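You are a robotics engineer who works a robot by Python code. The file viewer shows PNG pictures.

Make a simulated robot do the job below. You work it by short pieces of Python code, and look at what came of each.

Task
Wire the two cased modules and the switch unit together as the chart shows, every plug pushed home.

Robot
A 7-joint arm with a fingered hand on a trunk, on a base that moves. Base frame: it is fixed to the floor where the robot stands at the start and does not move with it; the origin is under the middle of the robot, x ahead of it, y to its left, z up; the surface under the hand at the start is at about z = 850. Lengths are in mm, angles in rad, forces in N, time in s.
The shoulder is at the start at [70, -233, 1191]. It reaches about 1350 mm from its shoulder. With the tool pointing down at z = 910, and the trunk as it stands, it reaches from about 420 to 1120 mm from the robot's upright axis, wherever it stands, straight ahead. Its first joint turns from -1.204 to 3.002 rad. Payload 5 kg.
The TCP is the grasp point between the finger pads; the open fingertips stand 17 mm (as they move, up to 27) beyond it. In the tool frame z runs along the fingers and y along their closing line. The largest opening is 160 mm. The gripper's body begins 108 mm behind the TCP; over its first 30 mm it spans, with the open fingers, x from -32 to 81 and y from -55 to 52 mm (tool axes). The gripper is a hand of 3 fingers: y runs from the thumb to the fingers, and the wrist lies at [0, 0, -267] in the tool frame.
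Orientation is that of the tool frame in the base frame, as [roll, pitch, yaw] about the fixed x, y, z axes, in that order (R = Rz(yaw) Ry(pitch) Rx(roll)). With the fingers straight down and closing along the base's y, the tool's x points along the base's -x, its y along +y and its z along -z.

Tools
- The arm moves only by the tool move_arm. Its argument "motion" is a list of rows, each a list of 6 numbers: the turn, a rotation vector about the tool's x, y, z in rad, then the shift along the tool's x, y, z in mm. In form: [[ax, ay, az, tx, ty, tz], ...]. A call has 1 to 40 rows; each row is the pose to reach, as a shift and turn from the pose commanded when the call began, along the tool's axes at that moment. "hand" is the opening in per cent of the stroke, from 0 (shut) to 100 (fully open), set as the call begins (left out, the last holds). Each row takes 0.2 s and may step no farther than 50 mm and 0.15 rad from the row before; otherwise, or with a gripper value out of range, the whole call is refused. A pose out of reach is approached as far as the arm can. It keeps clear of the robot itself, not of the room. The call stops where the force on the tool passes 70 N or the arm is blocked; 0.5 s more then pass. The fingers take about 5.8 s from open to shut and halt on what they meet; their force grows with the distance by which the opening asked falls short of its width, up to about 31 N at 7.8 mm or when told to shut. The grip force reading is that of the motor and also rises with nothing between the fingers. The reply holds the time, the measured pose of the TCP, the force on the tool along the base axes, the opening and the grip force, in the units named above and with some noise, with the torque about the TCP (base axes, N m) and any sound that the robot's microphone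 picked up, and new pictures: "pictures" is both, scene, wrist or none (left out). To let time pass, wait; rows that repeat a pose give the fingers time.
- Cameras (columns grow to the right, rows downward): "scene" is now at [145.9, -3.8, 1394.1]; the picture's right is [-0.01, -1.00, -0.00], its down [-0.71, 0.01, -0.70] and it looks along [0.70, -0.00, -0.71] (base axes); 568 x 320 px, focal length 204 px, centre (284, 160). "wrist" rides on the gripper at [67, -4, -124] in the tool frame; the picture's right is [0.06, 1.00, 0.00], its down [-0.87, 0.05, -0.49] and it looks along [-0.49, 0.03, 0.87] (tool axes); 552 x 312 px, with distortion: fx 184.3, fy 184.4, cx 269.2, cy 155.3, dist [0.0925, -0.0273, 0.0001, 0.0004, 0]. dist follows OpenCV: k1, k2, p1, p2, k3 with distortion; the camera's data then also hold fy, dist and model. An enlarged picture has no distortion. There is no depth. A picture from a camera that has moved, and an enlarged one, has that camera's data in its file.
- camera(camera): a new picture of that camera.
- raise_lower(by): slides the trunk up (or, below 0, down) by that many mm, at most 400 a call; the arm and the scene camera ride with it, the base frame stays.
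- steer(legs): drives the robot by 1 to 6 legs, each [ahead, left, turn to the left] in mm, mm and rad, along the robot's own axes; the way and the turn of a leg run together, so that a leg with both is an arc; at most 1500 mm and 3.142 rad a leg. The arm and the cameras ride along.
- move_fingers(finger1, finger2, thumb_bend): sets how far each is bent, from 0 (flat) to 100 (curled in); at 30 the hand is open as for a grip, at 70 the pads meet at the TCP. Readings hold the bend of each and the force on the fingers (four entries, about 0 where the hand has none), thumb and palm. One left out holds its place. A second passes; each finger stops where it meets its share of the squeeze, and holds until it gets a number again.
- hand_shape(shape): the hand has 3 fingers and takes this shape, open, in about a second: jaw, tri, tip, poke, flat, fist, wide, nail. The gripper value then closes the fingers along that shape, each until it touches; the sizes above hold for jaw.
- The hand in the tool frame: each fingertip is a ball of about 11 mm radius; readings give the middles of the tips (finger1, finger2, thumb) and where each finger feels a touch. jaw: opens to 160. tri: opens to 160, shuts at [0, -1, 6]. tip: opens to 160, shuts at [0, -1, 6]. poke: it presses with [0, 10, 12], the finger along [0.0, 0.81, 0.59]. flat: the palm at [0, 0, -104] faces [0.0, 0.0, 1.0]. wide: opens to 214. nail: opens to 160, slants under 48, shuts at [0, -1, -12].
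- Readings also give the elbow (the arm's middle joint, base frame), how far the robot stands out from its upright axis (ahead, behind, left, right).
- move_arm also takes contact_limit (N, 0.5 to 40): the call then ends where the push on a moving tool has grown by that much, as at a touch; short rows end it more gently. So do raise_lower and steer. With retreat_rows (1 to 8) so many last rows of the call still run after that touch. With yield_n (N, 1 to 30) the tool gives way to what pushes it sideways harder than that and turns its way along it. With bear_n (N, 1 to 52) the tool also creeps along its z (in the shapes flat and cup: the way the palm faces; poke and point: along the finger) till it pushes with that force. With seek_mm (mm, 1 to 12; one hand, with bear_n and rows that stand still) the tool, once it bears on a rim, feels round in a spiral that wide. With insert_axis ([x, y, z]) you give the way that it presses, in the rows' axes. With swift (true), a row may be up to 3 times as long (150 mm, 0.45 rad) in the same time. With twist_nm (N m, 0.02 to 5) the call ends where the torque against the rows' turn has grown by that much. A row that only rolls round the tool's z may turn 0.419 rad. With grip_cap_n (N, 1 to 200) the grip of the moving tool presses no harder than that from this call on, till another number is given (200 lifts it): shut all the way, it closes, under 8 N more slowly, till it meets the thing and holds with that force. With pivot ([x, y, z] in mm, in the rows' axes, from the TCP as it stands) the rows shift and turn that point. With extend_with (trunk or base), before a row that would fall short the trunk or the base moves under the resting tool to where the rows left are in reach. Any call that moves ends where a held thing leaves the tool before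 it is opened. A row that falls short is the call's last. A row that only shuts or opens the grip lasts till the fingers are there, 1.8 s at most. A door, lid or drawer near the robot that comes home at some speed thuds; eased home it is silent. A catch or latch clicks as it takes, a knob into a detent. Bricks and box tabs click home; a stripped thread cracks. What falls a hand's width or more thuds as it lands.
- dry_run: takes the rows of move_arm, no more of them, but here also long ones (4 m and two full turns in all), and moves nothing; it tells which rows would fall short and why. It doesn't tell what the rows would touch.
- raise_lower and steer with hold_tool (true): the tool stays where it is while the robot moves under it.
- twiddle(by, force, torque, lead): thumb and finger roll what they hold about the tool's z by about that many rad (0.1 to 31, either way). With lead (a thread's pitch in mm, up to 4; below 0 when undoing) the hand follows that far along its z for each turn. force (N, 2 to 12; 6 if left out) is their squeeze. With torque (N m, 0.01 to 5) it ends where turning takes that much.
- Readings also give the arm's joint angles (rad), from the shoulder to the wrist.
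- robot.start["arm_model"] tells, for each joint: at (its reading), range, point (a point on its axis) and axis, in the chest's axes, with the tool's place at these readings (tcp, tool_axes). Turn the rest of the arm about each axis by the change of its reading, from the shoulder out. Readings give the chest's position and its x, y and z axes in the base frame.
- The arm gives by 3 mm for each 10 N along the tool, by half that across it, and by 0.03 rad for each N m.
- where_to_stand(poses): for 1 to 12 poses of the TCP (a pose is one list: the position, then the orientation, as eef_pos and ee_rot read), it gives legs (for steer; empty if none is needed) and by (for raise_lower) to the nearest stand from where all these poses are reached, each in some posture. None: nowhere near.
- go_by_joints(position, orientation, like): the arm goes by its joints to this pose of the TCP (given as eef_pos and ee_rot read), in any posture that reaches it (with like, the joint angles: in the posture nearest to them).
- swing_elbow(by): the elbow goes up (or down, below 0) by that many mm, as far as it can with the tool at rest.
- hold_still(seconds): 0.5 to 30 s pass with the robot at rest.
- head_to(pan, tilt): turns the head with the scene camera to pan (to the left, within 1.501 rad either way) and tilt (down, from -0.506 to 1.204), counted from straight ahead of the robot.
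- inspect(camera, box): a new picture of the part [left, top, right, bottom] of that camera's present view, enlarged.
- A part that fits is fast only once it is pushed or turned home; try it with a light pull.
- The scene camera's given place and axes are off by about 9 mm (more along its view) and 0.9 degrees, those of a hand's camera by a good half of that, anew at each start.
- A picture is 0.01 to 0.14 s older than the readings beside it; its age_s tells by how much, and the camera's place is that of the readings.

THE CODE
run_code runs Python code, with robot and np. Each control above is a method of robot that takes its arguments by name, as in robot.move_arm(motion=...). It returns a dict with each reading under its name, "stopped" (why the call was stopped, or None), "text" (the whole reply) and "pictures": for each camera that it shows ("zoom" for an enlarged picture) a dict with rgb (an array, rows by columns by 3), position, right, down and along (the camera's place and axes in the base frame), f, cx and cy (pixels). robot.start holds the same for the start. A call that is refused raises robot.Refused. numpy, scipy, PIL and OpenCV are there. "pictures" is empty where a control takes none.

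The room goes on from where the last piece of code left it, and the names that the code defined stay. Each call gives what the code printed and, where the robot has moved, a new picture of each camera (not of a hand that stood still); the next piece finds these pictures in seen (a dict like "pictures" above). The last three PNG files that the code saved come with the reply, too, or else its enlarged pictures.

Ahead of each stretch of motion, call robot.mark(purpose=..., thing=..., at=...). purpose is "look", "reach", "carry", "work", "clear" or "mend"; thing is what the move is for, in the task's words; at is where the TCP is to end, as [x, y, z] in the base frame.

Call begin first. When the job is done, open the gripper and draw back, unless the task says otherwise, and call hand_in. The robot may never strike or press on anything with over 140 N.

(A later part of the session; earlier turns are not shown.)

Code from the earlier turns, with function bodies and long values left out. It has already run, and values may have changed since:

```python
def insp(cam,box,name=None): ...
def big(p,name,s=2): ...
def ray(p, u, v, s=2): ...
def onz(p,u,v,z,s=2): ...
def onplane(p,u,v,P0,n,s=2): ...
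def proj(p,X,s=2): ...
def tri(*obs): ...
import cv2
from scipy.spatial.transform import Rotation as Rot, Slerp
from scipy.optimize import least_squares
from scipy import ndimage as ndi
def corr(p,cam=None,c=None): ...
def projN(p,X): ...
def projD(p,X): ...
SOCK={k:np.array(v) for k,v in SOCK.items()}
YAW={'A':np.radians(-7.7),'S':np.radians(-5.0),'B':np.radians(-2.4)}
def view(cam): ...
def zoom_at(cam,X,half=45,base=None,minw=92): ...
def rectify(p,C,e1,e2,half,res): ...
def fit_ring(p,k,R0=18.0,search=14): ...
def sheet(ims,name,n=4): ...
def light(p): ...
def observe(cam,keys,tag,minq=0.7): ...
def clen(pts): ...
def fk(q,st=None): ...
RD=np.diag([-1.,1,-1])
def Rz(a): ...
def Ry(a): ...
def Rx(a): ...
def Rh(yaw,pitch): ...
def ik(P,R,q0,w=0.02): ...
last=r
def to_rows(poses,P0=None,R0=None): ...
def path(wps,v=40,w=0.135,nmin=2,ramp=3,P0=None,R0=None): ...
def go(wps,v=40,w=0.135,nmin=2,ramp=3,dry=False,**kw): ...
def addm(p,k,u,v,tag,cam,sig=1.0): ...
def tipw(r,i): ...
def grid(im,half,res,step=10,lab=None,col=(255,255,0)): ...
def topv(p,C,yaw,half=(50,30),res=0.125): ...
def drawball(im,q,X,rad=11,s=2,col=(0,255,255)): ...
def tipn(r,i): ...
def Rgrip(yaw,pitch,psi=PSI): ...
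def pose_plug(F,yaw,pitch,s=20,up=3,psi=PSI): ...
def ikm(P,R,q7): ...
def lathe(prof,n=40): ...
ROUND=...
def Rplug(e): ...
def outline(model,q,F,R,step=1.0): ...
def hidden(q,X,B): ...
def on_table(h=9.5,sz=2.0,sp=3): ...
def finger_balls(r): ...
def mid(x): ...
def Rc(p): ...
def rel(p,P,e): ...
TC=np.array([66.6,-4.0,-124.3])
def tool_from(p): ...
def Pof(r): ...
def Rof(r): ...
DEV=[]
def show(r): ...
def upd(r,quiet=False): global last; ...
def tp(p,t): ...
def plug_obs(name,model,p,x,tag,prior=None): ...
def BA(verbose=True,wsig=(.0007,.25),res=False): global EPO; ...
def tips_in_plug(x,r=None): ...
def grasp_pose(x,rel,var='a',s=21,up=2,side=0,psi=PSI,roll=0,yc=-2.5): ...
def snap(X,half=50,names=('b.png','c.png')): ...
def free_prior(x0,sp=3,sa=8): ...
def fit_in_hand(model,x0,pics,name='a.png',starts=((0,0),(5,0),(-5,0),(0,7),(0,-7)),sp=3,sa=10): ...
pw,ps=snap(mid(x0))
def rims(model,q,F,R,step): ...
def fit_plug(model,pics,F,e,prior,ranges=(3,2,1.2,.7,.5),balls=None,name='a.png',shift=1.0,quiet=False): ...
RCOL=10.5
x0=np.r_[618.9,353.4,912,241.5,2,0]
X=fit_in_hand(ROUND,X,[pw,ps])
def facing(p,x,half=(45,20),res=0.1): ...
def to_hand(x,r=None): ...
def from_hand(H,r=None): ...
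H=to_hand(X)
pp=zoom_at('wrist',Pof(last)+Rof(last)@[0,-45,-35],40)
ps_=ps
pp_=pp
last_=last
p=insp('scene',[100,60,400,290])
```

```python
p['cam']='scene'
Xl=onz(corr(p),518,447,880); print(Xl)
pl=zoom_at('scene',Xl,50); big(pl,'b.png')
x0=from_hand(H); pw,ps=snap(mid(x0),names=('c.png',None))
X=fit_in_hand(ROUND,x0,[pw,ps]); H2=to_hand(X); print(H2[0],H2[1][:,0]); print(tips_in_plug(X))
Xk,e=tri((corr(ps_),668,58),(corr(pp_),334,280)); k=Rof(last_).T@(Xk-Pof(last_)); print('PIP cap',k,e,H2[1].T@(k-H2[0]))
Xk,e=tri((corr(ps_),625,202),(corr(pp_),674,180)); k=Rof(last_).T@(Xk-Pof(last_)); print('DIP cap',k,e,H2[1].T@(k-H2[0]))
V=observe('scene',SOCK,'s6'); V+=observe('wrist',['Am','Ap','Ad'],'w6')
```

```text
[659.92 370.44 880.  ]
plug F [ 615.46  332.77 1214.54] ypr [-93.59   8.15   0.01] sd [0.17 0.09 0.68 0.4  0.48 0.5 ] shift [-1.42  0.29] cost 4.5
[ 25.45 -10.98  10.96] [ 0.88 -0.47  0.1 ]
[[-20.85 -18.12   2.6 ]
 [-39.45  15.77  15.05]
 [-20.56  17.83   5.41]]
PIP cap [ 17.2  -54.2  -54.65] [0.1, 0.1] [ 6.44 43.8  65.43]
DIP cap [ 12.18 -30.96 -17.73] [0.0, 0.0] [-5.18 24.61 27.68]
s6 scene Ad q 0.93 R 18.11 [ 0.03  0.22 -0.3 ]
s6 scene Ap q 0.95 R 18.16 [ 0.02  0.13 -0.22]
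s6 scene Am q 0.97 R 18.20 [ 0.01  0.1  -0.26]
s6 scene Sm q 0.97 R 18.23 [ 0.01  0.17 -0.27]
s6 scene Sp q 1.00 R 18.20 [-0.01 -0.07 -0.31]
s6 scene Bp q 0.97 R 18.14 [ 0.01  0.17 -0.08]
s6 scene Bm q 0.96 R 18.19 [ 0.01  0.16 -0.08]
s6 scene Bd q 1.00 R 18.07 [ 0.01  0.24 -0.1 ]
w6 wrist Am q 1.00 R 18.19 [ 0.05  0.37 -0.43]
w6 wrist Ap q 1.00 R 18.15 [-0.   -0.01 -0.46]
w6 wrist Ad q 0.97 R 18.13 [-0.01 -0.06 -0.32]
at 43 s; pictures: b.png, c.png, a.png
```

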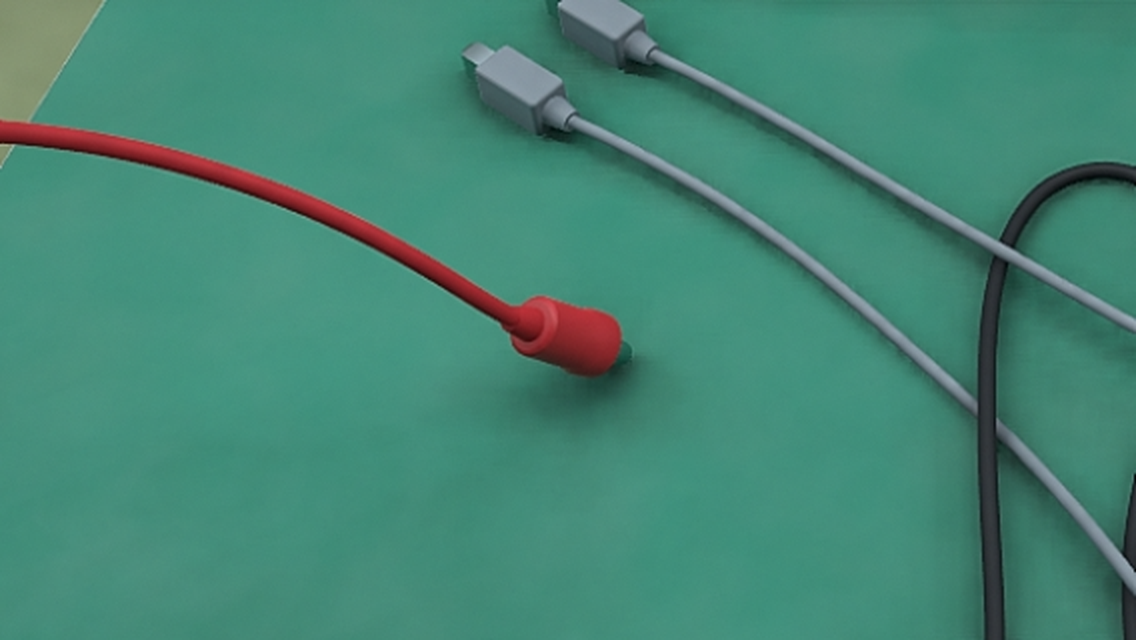

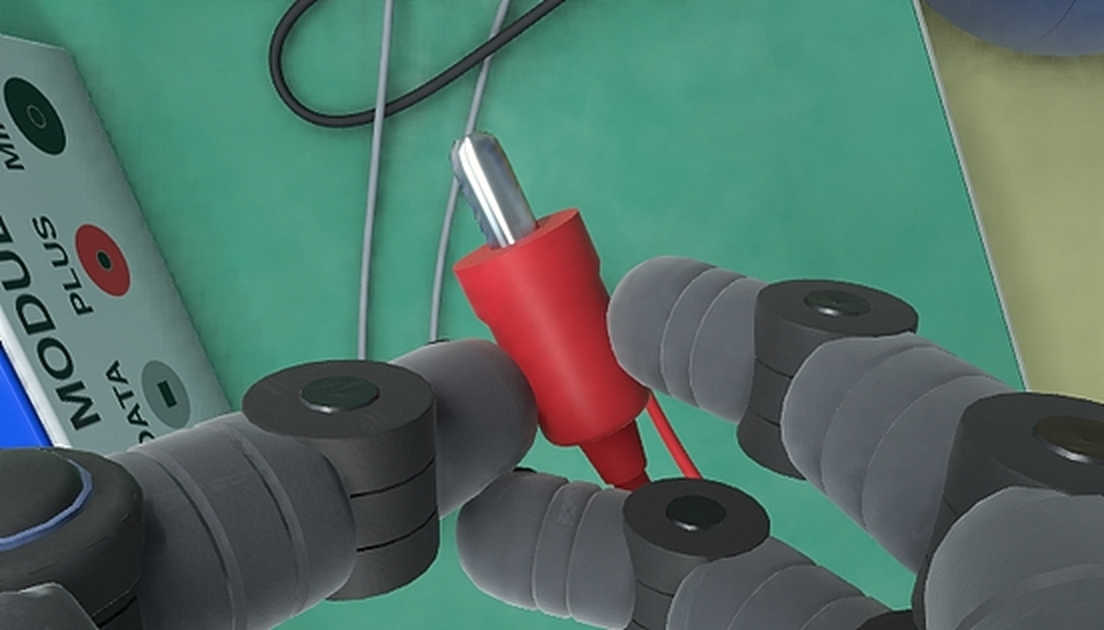

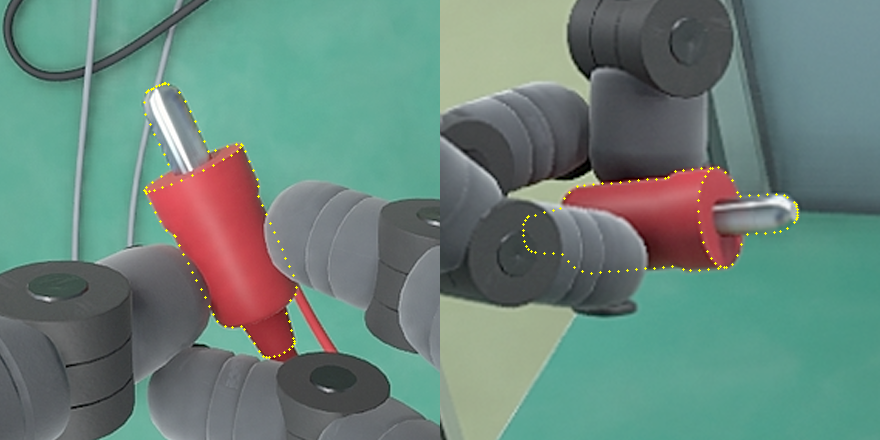

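```python
BA(False)
def Rg(yaw,pitch,var='b',psi=27,roll=0): return Rz(yaw)@Rx(roll)@Ry(-pitch)@Rz(psi if var=='a' else 180-psi)@RD
def ax(k): y=YAW[k[0]]; return np.array([np.cos(y),np.sin(y),0])
ys=np.degrees(YAW['S'])
Pend=SOCK['Sp']-ax('Sp')*85+[0,-5,20]
W=[([565,270,1285],Rg(280,25)),([515,30,1290],Rg(315,28)),([535,-160,1280],Rg(340,28)),([615,-230,1220],Rg(355,26)),([600,-200,1090],Rg(355,24)),([545,-110,975],Rg(355,20)),(Pend,Rg(ys,19))]
go(W,dry=True)
```

```text
cost 67.0 n 77 yaw [-7.85 -4.98 -2.36] epoch [-1.5  -0.1  -0.16] spacing 140.17
scene [ 0.33 -0.4   0.07] [  8.13 -13.99  16.52] sd [0.1  0.11 0.08] [1.27 1.07 0.85]
wrist [-0.29  0.4  -0.59] [ 5.08  1.94 -5.37] sd [0.07 0.08 0.12] [0.44 0.44 0.78]
Ad [867.06 311.11 904.79] [0.74 0.65 0.78]
Ap [857.48 241.66 904.74] [0.72 0.63 0.77]
Am [847.92 172.25 904.7 ] [0.78 0.64 0.78]
Sm [627.66  12.77 904.78] [0.83 0.53 0.77]
Sp [620.72 -66.85 904.64] [0.98 0.62 0.78]
Bp [ 802.87 -184.95  904.74] [1.28 0.88 0.79]
Bm [ 799.98 -254.98  904.75] [1.4  0.96 0.78]
Bd [ 797.09 -325.03  904.78] [1.54 1.05 0.79]
29 every row is in reach
fingertips at the last pose, as now bent (base frame): [[540.0, -85.0, 919.0], [522.0, -50.0, 928.0], [543.0, -50.0, 924.0]]
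at 43 s; pictures: scene, wrist
```

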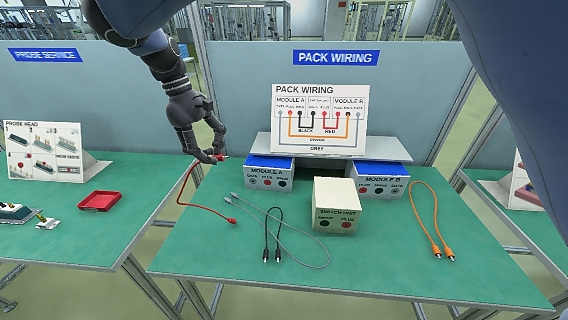

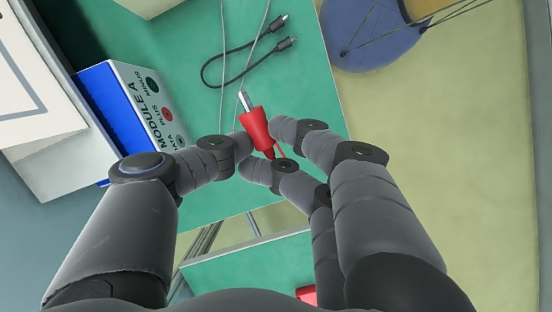

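```python
W=[([585,300,1280],Rg(278,24)),([510,30,1290],Rg(315,28)),([530,-165,1280],Rg(340,28)),([615,-245,1220],Rg(355,26)),([600,-210,1090],Rg(355,24)),([545,-115,975],Rg(355,20)),(Pend,Rg(ys,19))]
robot.mark(purpose='carry',thing='red lead, first plug, to switch unit PLUS',at=[float(v) for v in SOCK['Sp']-ax('Sp')*28+[0,0,8]])
r=go(W,v=36)
x0=from_hand(H2); pw,ps=snap(x0[:3]+[15,0,0],names=('b.png','c.png'))
X=fit_in_hand(ROUND,x0,[pw]); H3=to_hand(X); print(H3[0],H3[1][:,0]); print(tips_in_plug(X))
```

```text
t 50.3 P [534.91 -64.33 926.08] ypr [146.33  16.83  -9.3 ] F [-0.3, -0.5, -1.0] T [-0.01, 0.0, -0.01] stop None
   gf 10.1 bend [68.0, 79.0, 66.0] ff [7.5, 0.1, 0.0, 0.0, 12.6, 0.0] tips [[15.8, 14.7, 6.8], [-15.1, -6.9, -8.3], [-0.4, -17.3, 3.1]]
   q [1.963, 0.764, -2.222, 2.471, -1.155, -0.438, -0.983] chest z 1320.3 {'touch': [[10.9, 7.5, 8.0], None, [-1.1, -10.6, 4.5]], "joints allow a turn about the tool's z of": [4.014, -1.92]}
plug F [564.57 -68.78 924.23] ypr [-2.87 10.6   0.01] sd [0.13 0.21 0.84 0.49 1.01 0.5 ] shift [] cost 3.1
[ 25.46 -11.01  11.57] [ 0.86 -0.49  0.15]
[[-21.51 -17.65   1.72]
 [-39.89  16.44  13.96]
 [-20.48  18.21   5.34]]
at 50 s; pictures: scene, wrist, b.png, c.png, a.png
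```

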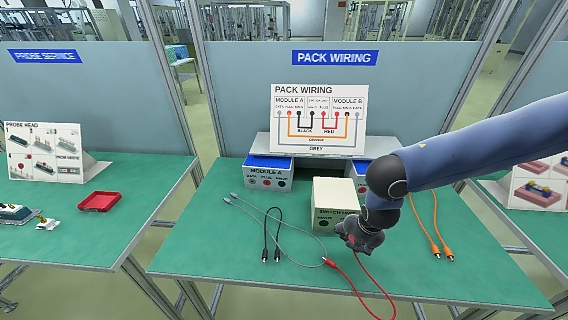

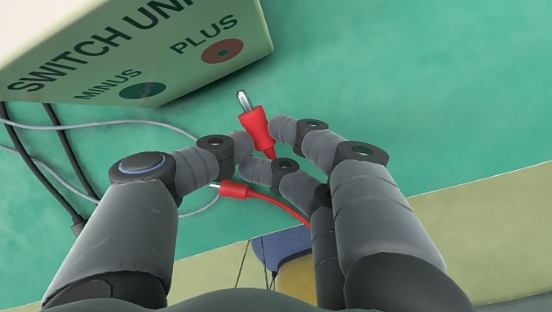

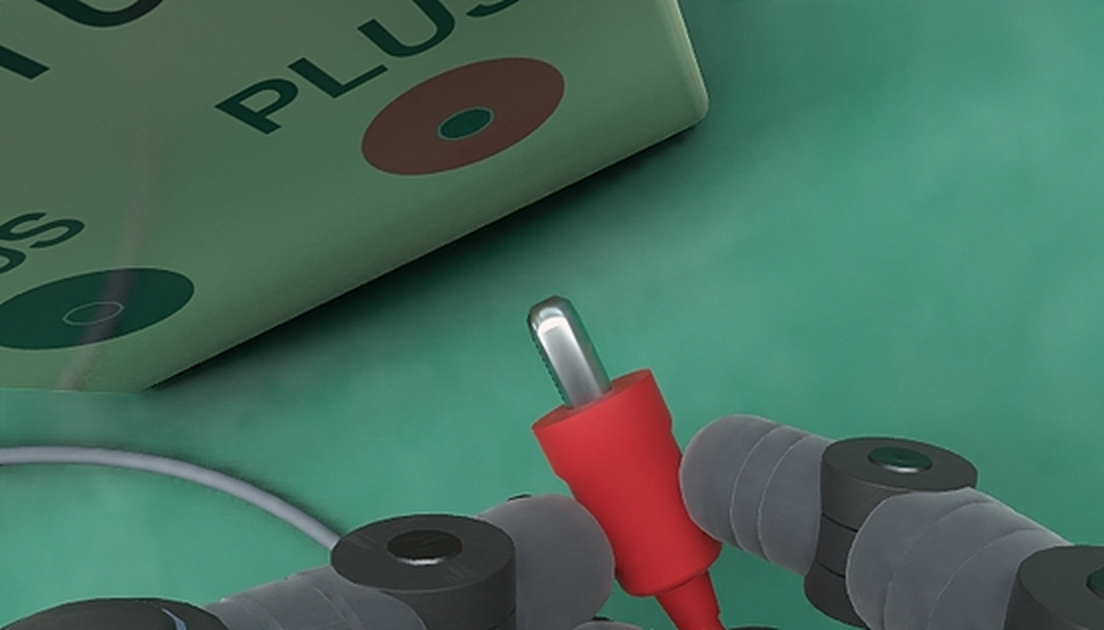

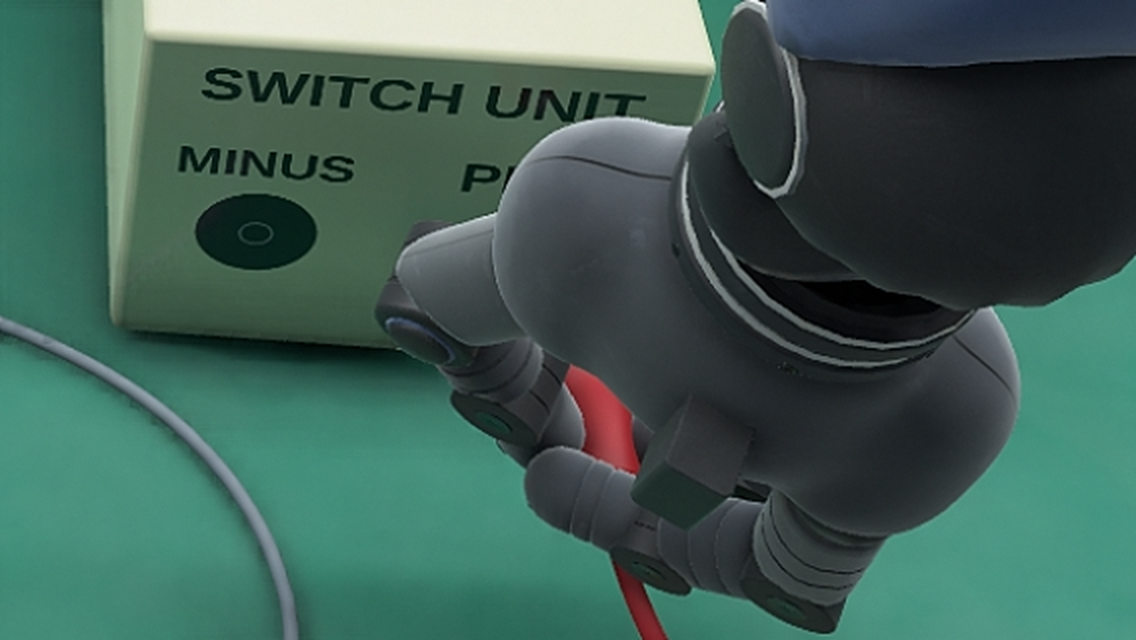

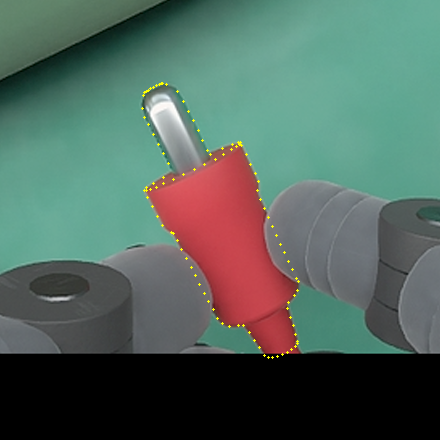

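```python
V=observe('wrist',['Sp','Sm'],'w7'); V+=observe('scene',['Sm','Am','Ad'],'s7'); sheet(V[:2],'a.png',5)
BA(False)
p=insp('scene',[270,215,450,320]); p['cam']='scene'; big(p,'b.png')
X2=onz(corr(dict(seen['scene'],cam='scene')),331,263,862,1); print(X2)
big(zoom_at('wrist',X2,60),'c.png')
```

```text
w7 wrist Sp q 1.00 R 19.16 [ 0.11  1.21 -7.66]
w7 wrist Sm q 1.00 R 19.09 [ 0.45  5.16 -7.44]
s7 scene Sm q 0.97 R 18.20 [ 0.01  0.15 -0.18]
s7 scene Am q 0.93 R 18.19 [ 0.    0.03 -0.07]
s7 scene Ad q 0.97 R 18.10 [ 0.03  0.21 -0.13]
cost 78.0 n 82 yaw [-8.12 -5.2  -2.64] epoch [-0.54 -0.14  0.19] spacing 140.18
scene [ 0.35 -0.17  0.23] [  6.04 -13.27  15.42] sd [0.09 0.09 0.06] [1.05 0.98 0.7 ]
wrist [-0.29  0.33 -0.34] [ 4.94  1.59 -5.79] sd [0.07 0.08 0.08] [0.42 0.42 0.73]
Ad [866.6  309.57 905.05] [0.57 0.43 0.66]
Ap [856.71 240.16 905.  ] [0.49 0.41 0.65]
Am [846.8  170.79 904.95] [0.48 0.42 0.66]
Sm [625.59  12.48 905.17] [0.31 0.29 0.64]
Sp [618.35 -67.2  904.83] [0.4  0.33 0.64]
Bp [ 800.01 -186.17  904.99] [0.68 0.56 0.67]
Bm [ 796.77 -256.2   905.  ] [0.73 0.61 0.66]
Bd [ 793.54 -326.23  905.02] [0.84 0.67 0.67]
[498.98   4.33 862.  ]
at 50 s; pictures: a.png, b.png, c.png
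```

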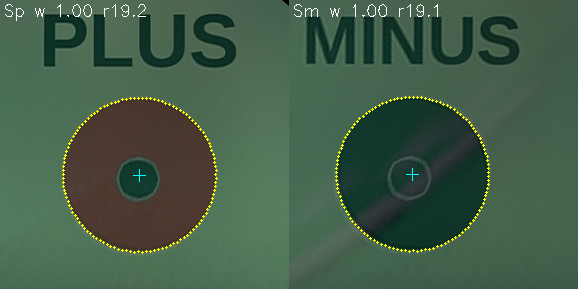

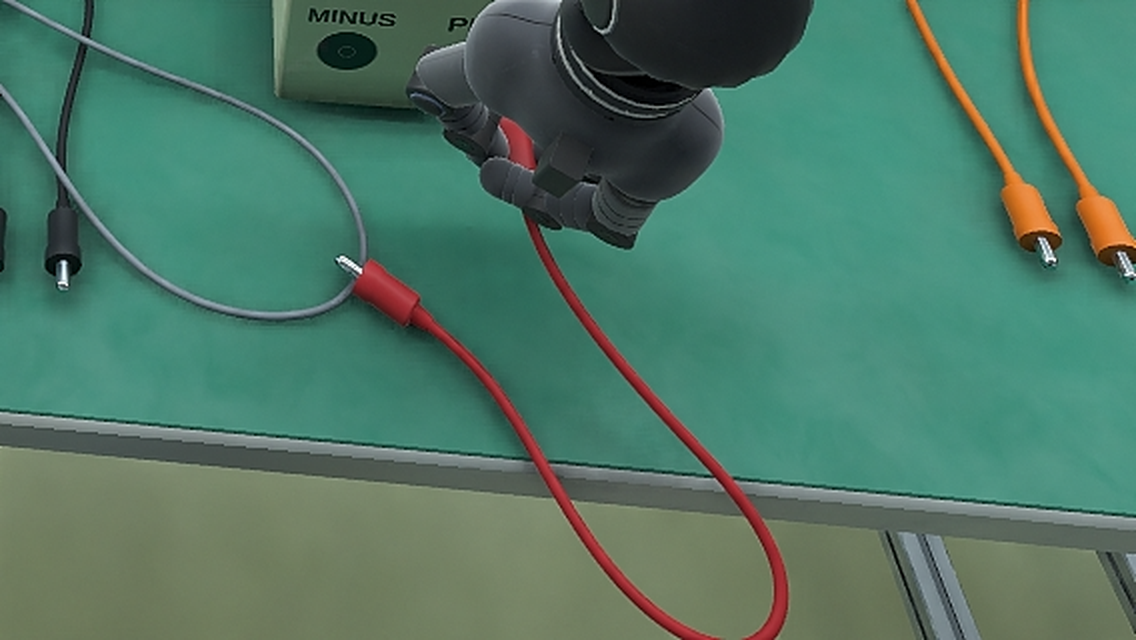

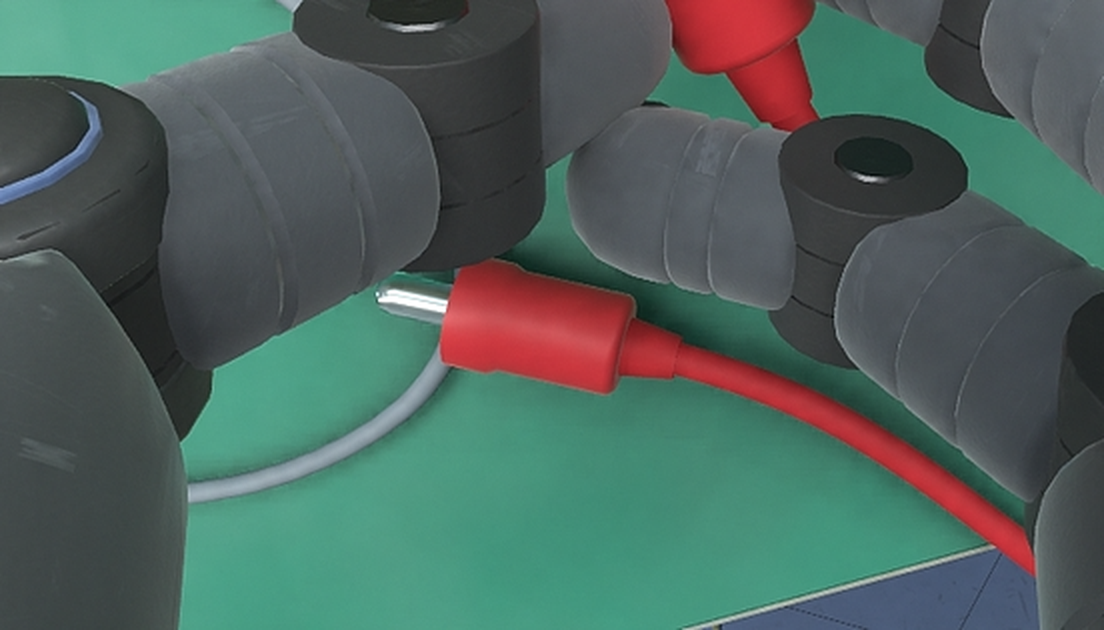

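```python
yb=np.degrees(YAW['B'])
robot.mark(purpose='carry',thing='red lead, first plug, to module B PLUS',at=[float(v) for v in SOCK['Bp']-ax('Bp')*28+[0,0,8]])
Pend=SOCK['Bp']-ax('Bp')*72+[0,0,6]
W=[([560,-165,925],Rg(-5,19,roll=12)),([630,-192,918],Rg(yb-2,19,roll=16)),(Pend,Rg(yb-2,17,roll=16))]
go(W,dry=True)
r=go(W,v=25,contact_limit=None) if False else go(W,v=25)
x0=from_hand(H3); pw=zoom_at('wrist',x0[:3]+[10,0,0],55); big(pw,'b.png')
def fit_in_hand(model,x0,pics,name='a.png',sp=3,sa=10,sr=.5):
    pr=lambda y:np.r_[(y[:3]-x0[:3])/sp,(y[3:5]-x0[3:5])/sa,(y[5]-x0[5])/sr]
    return fit_plug(model,pics,x0[:3],x0[3:],pr,ranges=(4,3,3,2,2,1.2,.7,.5),balls=finger_balls(last),name=name)
X=fit_in_hand(ROUND,x0,[pw]); H3=to_hand(X); print(H3[0],H3[1][:,0]); print(tips_in_plug(X))
V=observe('wrist',['Bp','Bm'],'w8')
p=insp('scene',[270,170,450,290]); p['cam']='scene'; big(p,'c.png')
```

```text
10 every row is in reach
fingertips at the last pose, as now bent (base frame): [[734.0, -201.0, 899.0], [716.0, -170.0, 917.0], [736.0, -168.0, 912.0]]
t 53.6 P [ 728.38 -181.38  908.3 ] ypr [144.5    7.19 -22.08] F [-0.1, -0.6, -1.0] T [0.0, 0.0, -0.01] stop None
   gf 9.6 bend [68.0, 79.0, 66.0] ff [7.5, 0.1, 0.0, 0.0, 12.6, 0.0] tips [[15.8, 14.7, 6.8], [-15.1, -6.9, -8.3], [-0.4, -17.3, 3.1]]
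   q [1.847, 1.084, -2.117, 1.976, -0.85, -0.084, -1.709] chest z 1320.2 {'touch': [[12.2, 7.9, 7.7], None, [-1.9, -11.6, 4.9]], "joints allow a turn about the tool's z of": [4.712, -1.396]}
plug F [ 758.29 -185.01  905.34] ypr [-6.19 10.24 15.9 ] sd [0.11 0.4  0.74 0.54 0.74 0.5 ] shift [] cost 1.3
[ 25.88 -11.01  11.2 ] [ 0.87 -0.47  0.12]
[[-21.47 -17.67  -3.04]
 [-40.03  11.2   18.68]
 [-20.94  15.79  10.39]]
w8 wrist Bp q 1.00 R 18.53 [ 0.08  1.65 -0.98]
at 54 s; pictures: scene, wrist, b.png, a.png, c.png
```

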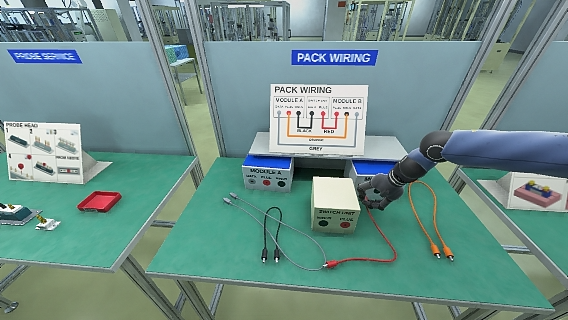

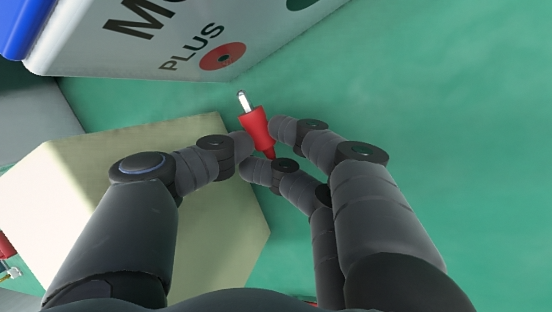

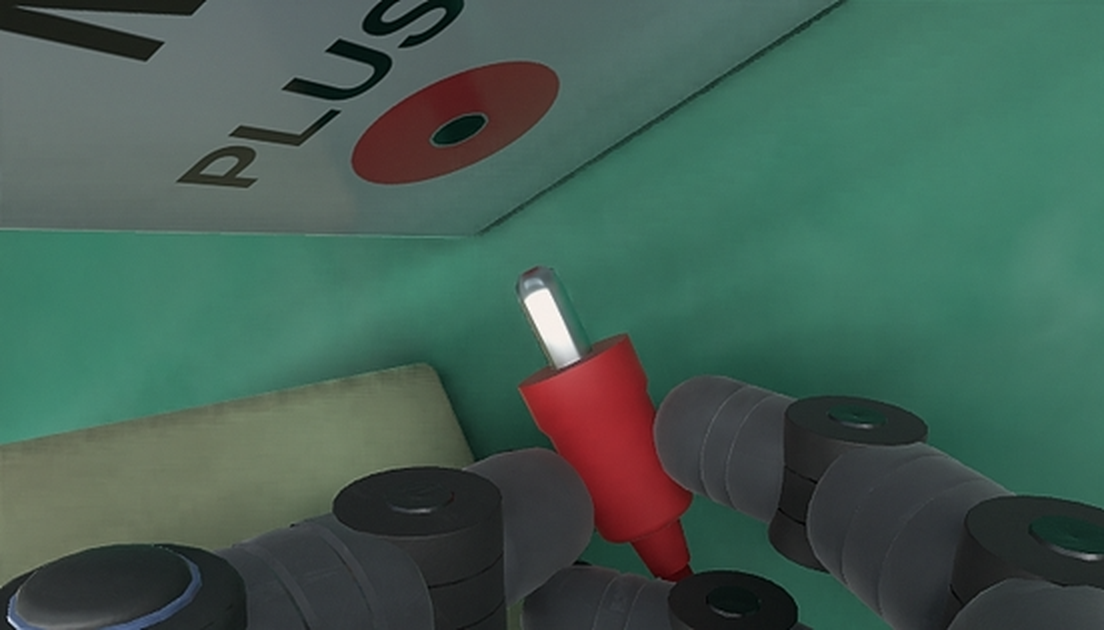

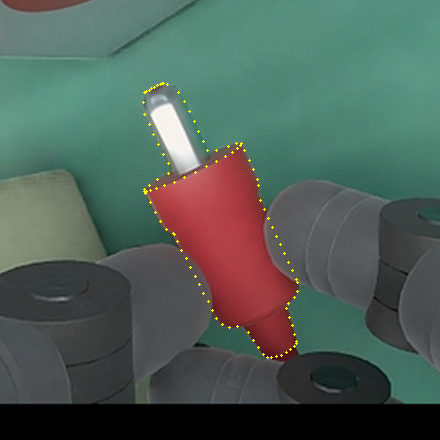

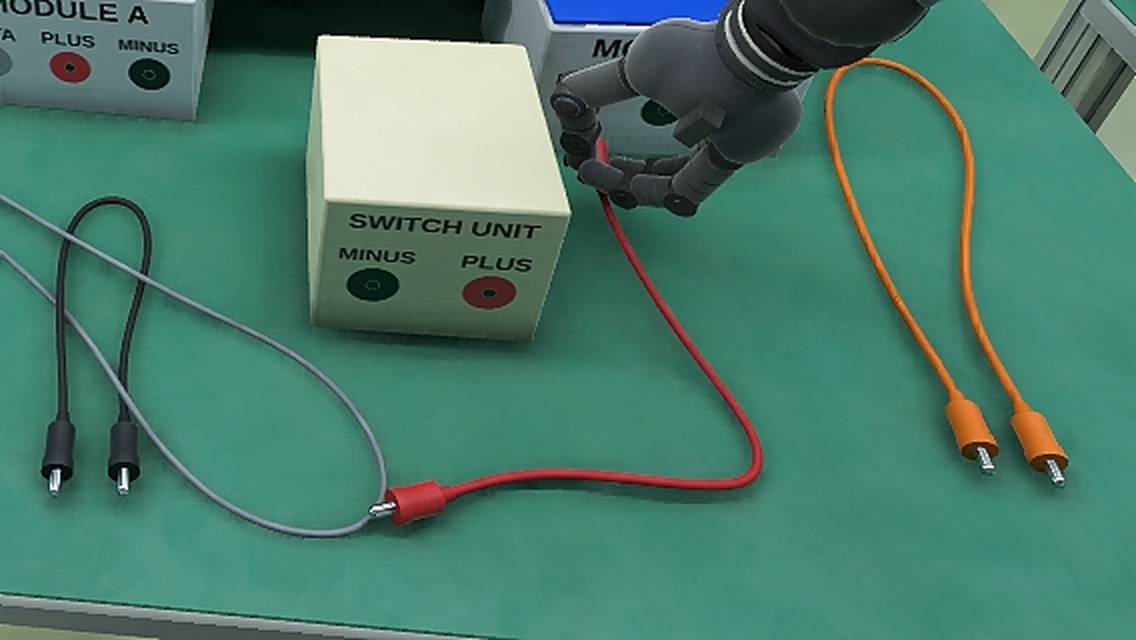

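```python
BA(False)
def tipof(x,L=16): return x[:3]+Rplug(x[3:])[:,0]*L
def sockframe(k): return Rz(np.degrees(YAW[k[0]]))
def report(k,x,L=16):
    S=sockframe(k); print('  tip',S.T@(tipof(x,L)-SOCK[k]),'face',S.T@(x[:3]-SOCK[k]),'dyaw %.1f pitch %.1f roll %.1f'%((x[3]-np.degrees(YAW[k[0]])+180)%360-180,x[4],x[5]))
def measure(k,model=ROUND,L=16,name='a.png',big_='b.png',sr=.5):
    global H,X,pw
    x0=from_hand(H); pw=zoom_at('wrist',x0[:3]-ax(k)*5,50)
    if big_: big(pw,big_)
    X=fit_in_hand(model,x0,[pw],name=name,sp=1.5,sr=sr); H=to_hand(X); report(k,X,L); print('  H',H[0],H[1][:,0])
def aim(k,dist,pitch=None,L=16,off=(0,0)):
    x=from_hand(H); y=np.degrees(YAW[k[0]])
    Rp=Rplug([y,x[4] if pitch is None else pitch,x[5]]); R=Rp@H[1].T
    tip=SOCK[k]+sockframe(k)@np.array([-dist,off[0],off[1]])
    return tip-Rp[:,0]*L-R@H[0],R
H=H3; report('Bp',X)
P,R=aim('Bp',5,pitch=9)
r=go([(P-ax('Bp')*8,R),(P,R)],v=7)
measure('Bp'); V=observe('wrist',['Bp'],'w9',minq=2)
```

```text
cost 80.5 n 83 yaw [-8.07 -5.13 -2.53] epoch [-0.75 -0.21  0.08] spacing 140.1
scene [ 0.34 -0.24  0.2 ] [  6.87 -13.57  15.58] sd [0.08 0.07 0.05] [0.88 0.93 0.67]
wrist [-0.28  0.38 -0.38] [ 4.82  1.48 -6.22] sd [0.06 0.08 0.07] [0.41 0.4  0.62]
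Ad [866.1  309.79 905.51] [0.49 0.37 0.54]
Ap [856.27 240.42 905.46] [0.41 0.34 0.53]
Am [846.43 171.08 905.41] [0.42 0.35 0.54]
Sm [625.61  12.59 905.59] [0.29 0.28 0.53]
Sp [618.45 -67.05 905.26] [0.36 0.32 0.54]
Bp [ 799.81 -185.5   905.52] [0.44 0.39 0.54]
Bm [ 796.72 -255.5   905.49] [0.52 0.44 0.54]
Bd [ 793.63 -325.5   905.47] [0.65 0.51 0.56]
  tip [-25.78  -2.34   2.67] face [-41.5   -1.33  -0.18] dyaw -3.7 pitch 10.2 roll 15.9
t 55.1 P [ 748.7  -182.76  909.13] ypr [148.52   6.04 -21.23] F [-0.4, -0.7, -0.1] T [0.0, 0.0, -0.01] stop None
   gf 10.0 bend [68.0, 79.0, 66.0] ff [7.5, 0.0, 0.0, 0.0, 12.6, 0.0] tips [[15.8, 14.7, 6.8], [-15.1, -6.9, -8.3], [-0.4, -17.3, 3.1]]
   q [1.84, 1.047, -2.11, 1.901, -0.859, -0.002, -1.789] chest z 1320.2 {'touch': [[12.1, 7.9, 7.7], None, [-2.6, -10.7, 4.6]], "joints allow a turn about the tool's z of": [4.887, -1.222]}
plug F [ 778.93 -184.56  905.66] ypr [-2.41  8.94 15.72] sd [0.09 0.36 0.66 0.53 0.7  0.5 ] shift [] cost 1.7
  tip [-5.1   0.06  2.63] face [-20.9    0.03   0.14] dyaw 0.1 pitch 8.9 roll 15.7
  H [ 26.2  -11.01  11.  ] [ 0.87 -0.47  0.11]
at 55 s; pictures: scene, wrist, b.png, a.png
```

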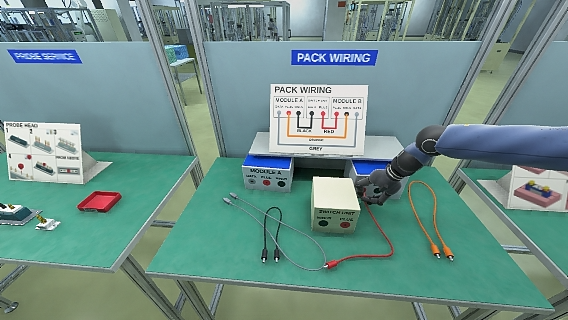

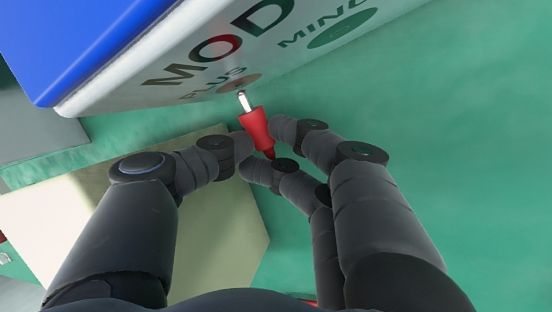

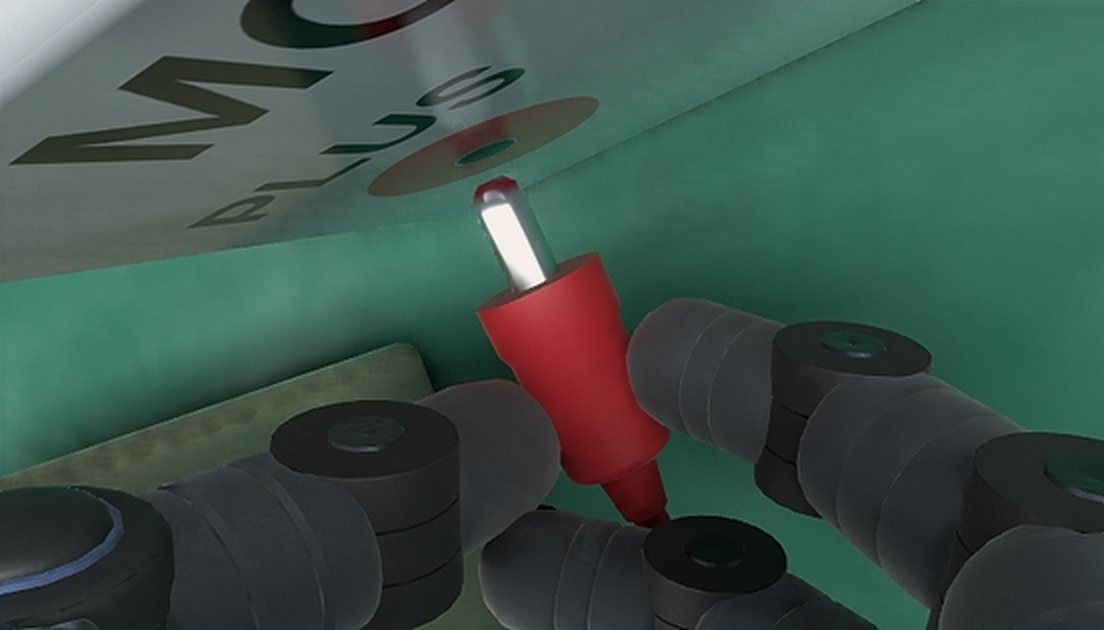

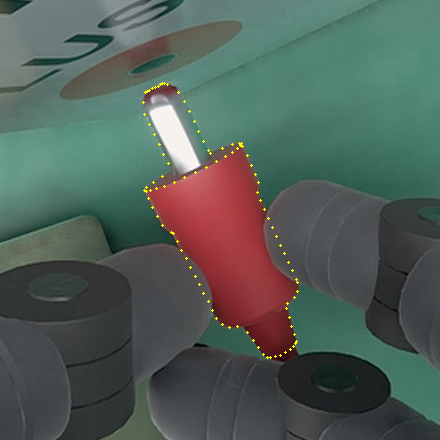

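```python
print('target',P,'cam',Pof(last),'eef',last['eef_pos'])
print(np.array([d[0]-TC for d in DEV[-6:]]))
def go(wps,v=40,w=0.135,nmin=2,ramp=3,dry=False,**kw):
    ps=path(wps,v,w,nmin,ramp)
    if dry:
        st=max(1,int(np.ceil(len(ps)/40))); print(len(ps),robot.dry_run(motion=to_rows(ps[::-1][::st][::-1]))['text']); return
    assert len(ps)<=40,len(ps)
    l0=last; r=upd(robot.move_arm(motion=to_rows(ps),**kw))
    print('   miss cam',Pof(r)-ps[-1][0],'miss eef',np.array(r['eef_pos'])-l0['eef_pos']-(ps[-1][0]-Pof(l0)))
    return r
P,R=aim('Bp',0.8)
r=go([(P-ax('Bp')*2,R),(P,R)],v=2,ramp=1,contact_limit=4)
measure('Bp')
```

```text
target [ 749.01 -182.88  906.63] cam [ 748.7  -182.76  909.13] eef [748.2, -182.3, 907.1]
[[-1.86  0.96 -0.15]
 [-1.04 -1.14 -1.01]
 [-0.57 -2.2   0.43]
 [ 2.26  1.27 -0.8 ]
 [ 0.7  -1.11  0.81]
 [ 0.89 -0.56 -1.86]]
t 56.1 P [ 751.79 -183.85  904.02] ypr [148.57   6.19 -21.28] F [-0.3, -0.2, -0.7] T [0.01, 0.01, 0.02] stop None
   gf 10.0 bend [68.0, 79.0, 66.0] ff [7.5, 0.0, 0.0, 0.0, 12.5, 0.1] tips [[15.8, 14.7, 6.8], [-15.1, -6.9, -8.3], [-0.4, -17.3, 3.1]]
   q [1.833, 1.042, -2.108, 1.888, -0.853, 0.0, -1.794] chest z 1320.2 {'touch': [[12.7, 8.4, 8.5], None, [-1.8, -11.3, 5.6]], "joints allow a turn about the tool's z of": [4.887, -1.222]}
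   miss cam [-1.21 -0.95 -2.48] miss eef [-1.09 -1.35 -0.87]
plug F [ 782.03 -185.72  900.78] ypr [-2.39  9.08 15.7 ] sd [0.09 0.36 0.67 0.53 0.69 0.5 ] shift [] cost 1.6
  tip [-1.95 -0.96 -2.22] face [-17.75  -1.    -4.74] dyaw 0.1 pitch 9.1 roll 15.7
  H [ 26.28 -11.    10.84] [ 0.88 -0.47  0.11]
at 56 s; pictures: scene, wrist, b.png, a.png
```

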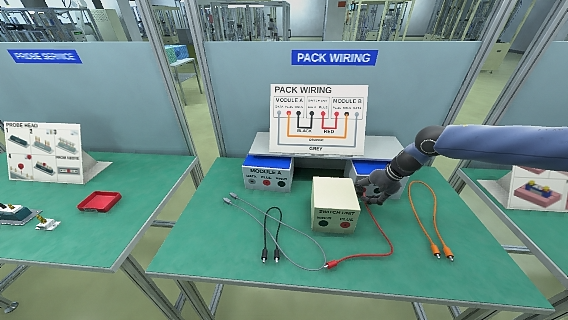

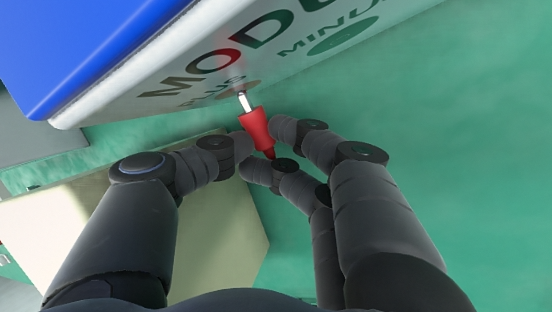

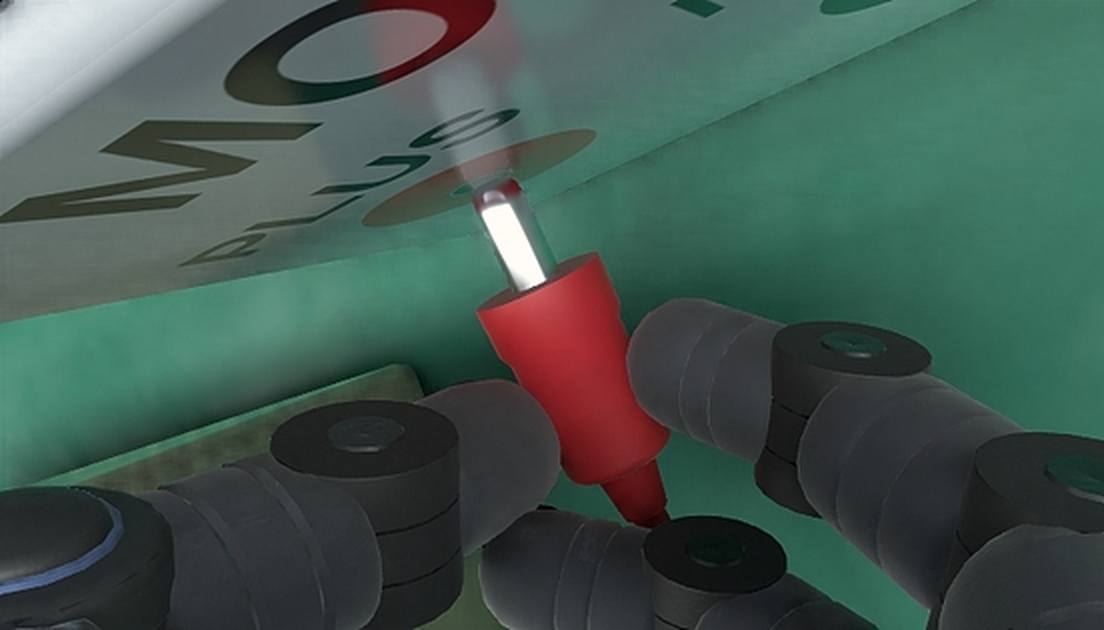

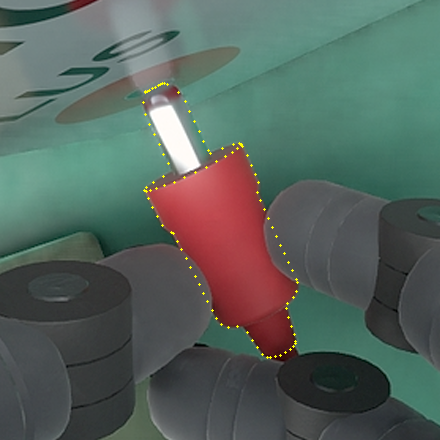

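```python
robot.mark(purpose='work',thing='red plug into module B PLUS',at=[float(v) for v in Pof(last)+ax('Bp')*18+[0,0,8]])
S=sockframe('Bp'); P0=Pof(last); R=Rof(last)
r=go([(P0+S@[1.5,.6,1.6],R),(P0+S@[6,.7,2.8],R),(P0+S@[10.5,.7,6.8],R)],v=1.6,ramp=1,contact_limit=5)
measure('Bp')
```

```text
t 58.0 P [ 756.34 -183.6   906.02] ypr [148.54   6.03 -21.2 ] F [-2.0, -0.6, 0.0] T [0.03, 0.0, -0.02] stop stopped in row 7: the force on the tool changed by as much as was asked; the commanded pose now lies on the row's line, as far along as the tool got
   gf 10.8 bend [68.0, 79.0, 66.0] ff [8.1, 0.1, 0.0, 0.0, 13.3, 0.0] tips [[15.8, 14.7, 6.8], [-14.8, -6.3, -7.9], [0.1, -16.8, 2.4]]
   q [1.848, 1.033, -2.128, 1.881, -0.845, 0.009, -1.789] chest z 1320.1 {'touch': [[12.1, 8.1, 8.4], None, [-2.1, -11.4, 4.7]], "joints allow a turn about the tool's z of": [4.887, -1.222], 'stopped in row 7': "the force on the tool changed by as much as was asked; the commanded pose now lies on the row's line, as far along as the tool got"}
   miss cam [-5.96  0.02 -4.8 ] miss eef [-5.92 -1.04 -4.  ]
plug F [ 786.85 -186.02  903.08] ypr [-0.51  5.47 15.71] sd [0.12 0.42 0.77 0.66 1.02 0.5 ] shift [] cost 3.1
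  tip [ 3.   -0.52 -0.92] face [-12.92  -1.09  -2.45] dyaw 2.0 pitch 5.5 roll 15.7
  H [ 26.83 -10.82  10.42] [ 0.86 -0.48  0.18]
at 58 s; pictures: scene, wrist, b.png, a.png
```

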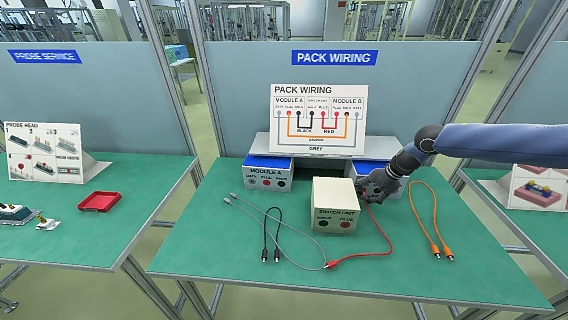

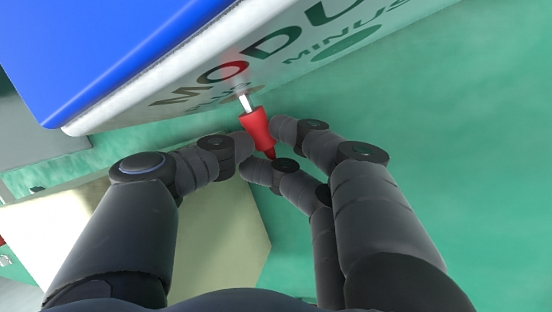

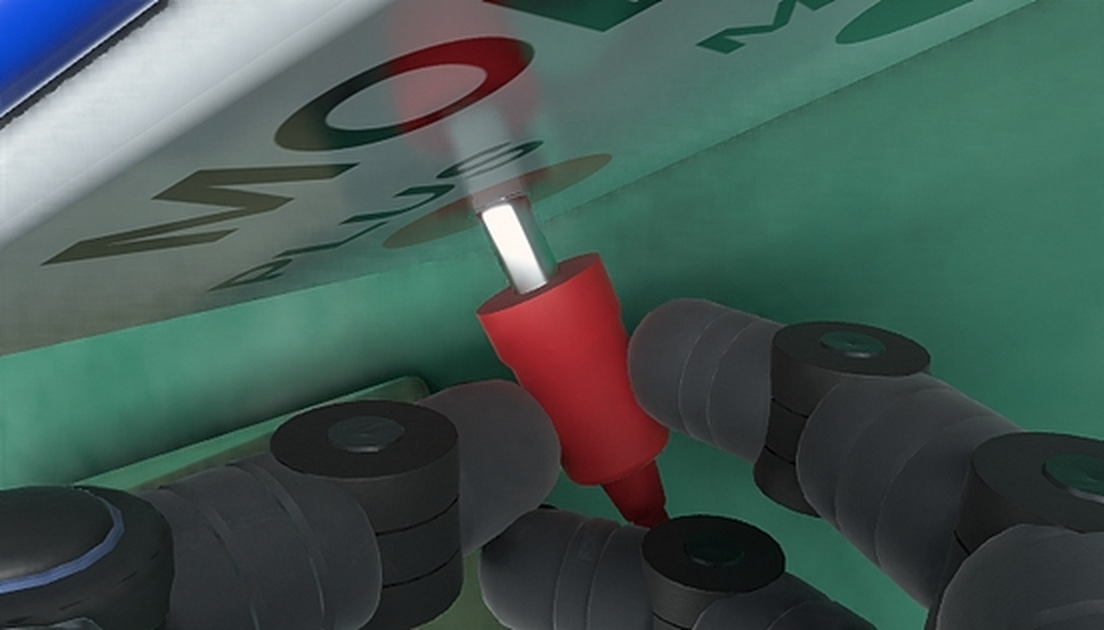

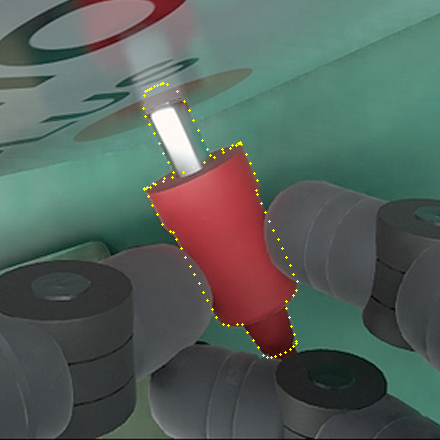

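```python
def edge_score(model,p,x,balls=None,amax=1):
    q=corr(p); R=Rplug(x[3:]); S,_=outline(model,q,x[:3],R); S=np.vstack([S,rims(model,q,x[:3],R,1)]); S=S[(S[:,0]<amax)&(S[:,0]>-41)]
    if balls is not None: S=S[~hidden(q,x[:3]+S[:,:3]@R.T,balls)]
    uv=projN(q,x[:3]+S[:,:3]@R.T)-.5; im=np.sqrt(p['rgb'].astype(float))
    f=lambda w:np.stack([ndi.map_coordinates(im[...,c],[w[:,1],w[:,0]],order=1,mode='nearest') for c in range(3)],-1)
    return np.minimum(np.linalg.norm(f(uv+S[:,3:5]*.8)-f(uv-S[:,3:5]*.8),axis=1),1.5).mean()
def fit_in_hand(model,x0,pics,name='a.png',sp=3,sa=10,sr=.5,dps=(-10,-5,0,5,10)):
    B=finger_balls(last); best=None; R0=Rplug(x0[3:]); c0=x0[:3]-R0[:,0]*21
    pr=lambda y:np.r_[(y[:3]-Rplug(y[3:])[:,0]*21-c0)/sp,(y[3:5]-x0[3:5])/sa,(y[5]-x0[5])/sr]
    x1=fit_plug(model,pics,x0[:3],x0[3:],pr,ranges=(4,3,2,1.2),balls=B,name=None,quiet=True)
    o=corr(pics[0])['position']; R1_=Rplug(x1[3:]); d=x1[:3]-o; d/=np.linalg.norm(d); l=np.cross(d,R1_[:,0]); l/=np.linalg.norm(l)
    for dp in dps:
        R=Rot.from_rotvec(l*np.radians(dp)).as_matrix()@R1_; e=Rot.from_matrix(R).as_euler('ZYX',degrees=True); e[1]*=-1; e[0]=x1[3]+(e[0]-x1[3]+180)%360-180
        F=x1[:3]+d*(d@(R[:,0]-R1_[:,0]))*21
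        x=fit_plug(model,pics,F,e,pr,ranges=(.9,.7,.5,.5),balls=B,name=None,quiet=True); s=edge_score(model,pics[0],x,B)
        if best is None or s>best[0]: best=(s,x)
    return fit_plug(model,pics,best[1][:3],best[1][3:],pr,ranges=(.5,),balls=B,name=name)
measure('Bp',big_=None)
```

```text
plug F [ 786.63 -185.1   901.3 ] ypr [ 2.12  0.52 15.71] sd [0.25 0.7  1.38 1.53 2.9  0.5 ] shift [] cost 2.7
  tip [ 2.76  1.11 -4.08] face [-13.18  -0.18  -4.22] dyaw 4.6 pitch 0.5 roll 15.7
  H [ 25.98 -10.83  12.24] [ 0.83 -0.49  0.27]
at 58 s; pictures: a.png
```

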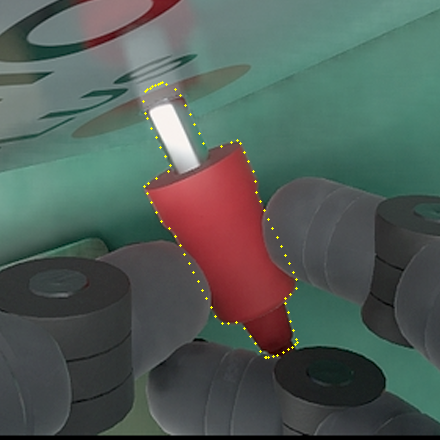

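```python
def edge_score(model,p,x,balls=None,amax=1):
    q=corr(p); R=Rplug(x[3:]); S0,_=outline(model,q,x[:3],R); im=np.sqrt(p['rgb'].astype(float)); out=[]
    f=lambda w:np.stack([ndi.map_coordinates(im[...,c],[w[:,1],w[:,0]],order=1,mode='nearest') for c in range(3)],-1)
    for S in (S0,rims(model,q,x[:3],R,1)):
        S=S[(S[:,0]<amax)&(S[:,0]>-41)]
        if balls is not None and len(S): S=S[~hidden(q,x[:3]+S[:,:3]@R.T,balls)]
        if len(S)<3: out.append(None); continue
        uv=projN(q,x[:3]+S[:,:3]@R.T)-.5
        out.append(np.linalg.norm(f(uv+S[:,3:5]*.8)-f(uv-S[:,3:5]*.8),axis=1))
    s=np.minimum(out[0],3).mean()
    if out[1] is not None: s+=0.8*(min(np.median(out[1]),0.8)-0.25)
    return s
H=H3
measure('Bp',big_=None)
```

```text
plug F [ 786.12 -186.09  903.18] ypr [-3.41 11.05 15.71] sd [0.09 0.39 0.72 0.52 0.67 0.5 ] shift [] cost 1.5
  tip [ 2.06 -1.43  0.72] face [-13.65  -1.18  -2.34] dyaw -0.9 pitch 11.0 roll 15.7
  H [ 26.25 -10.47  10.1 ] [ 0.88 -0.47  0.07]
at 58 s; pictures: a.png
```

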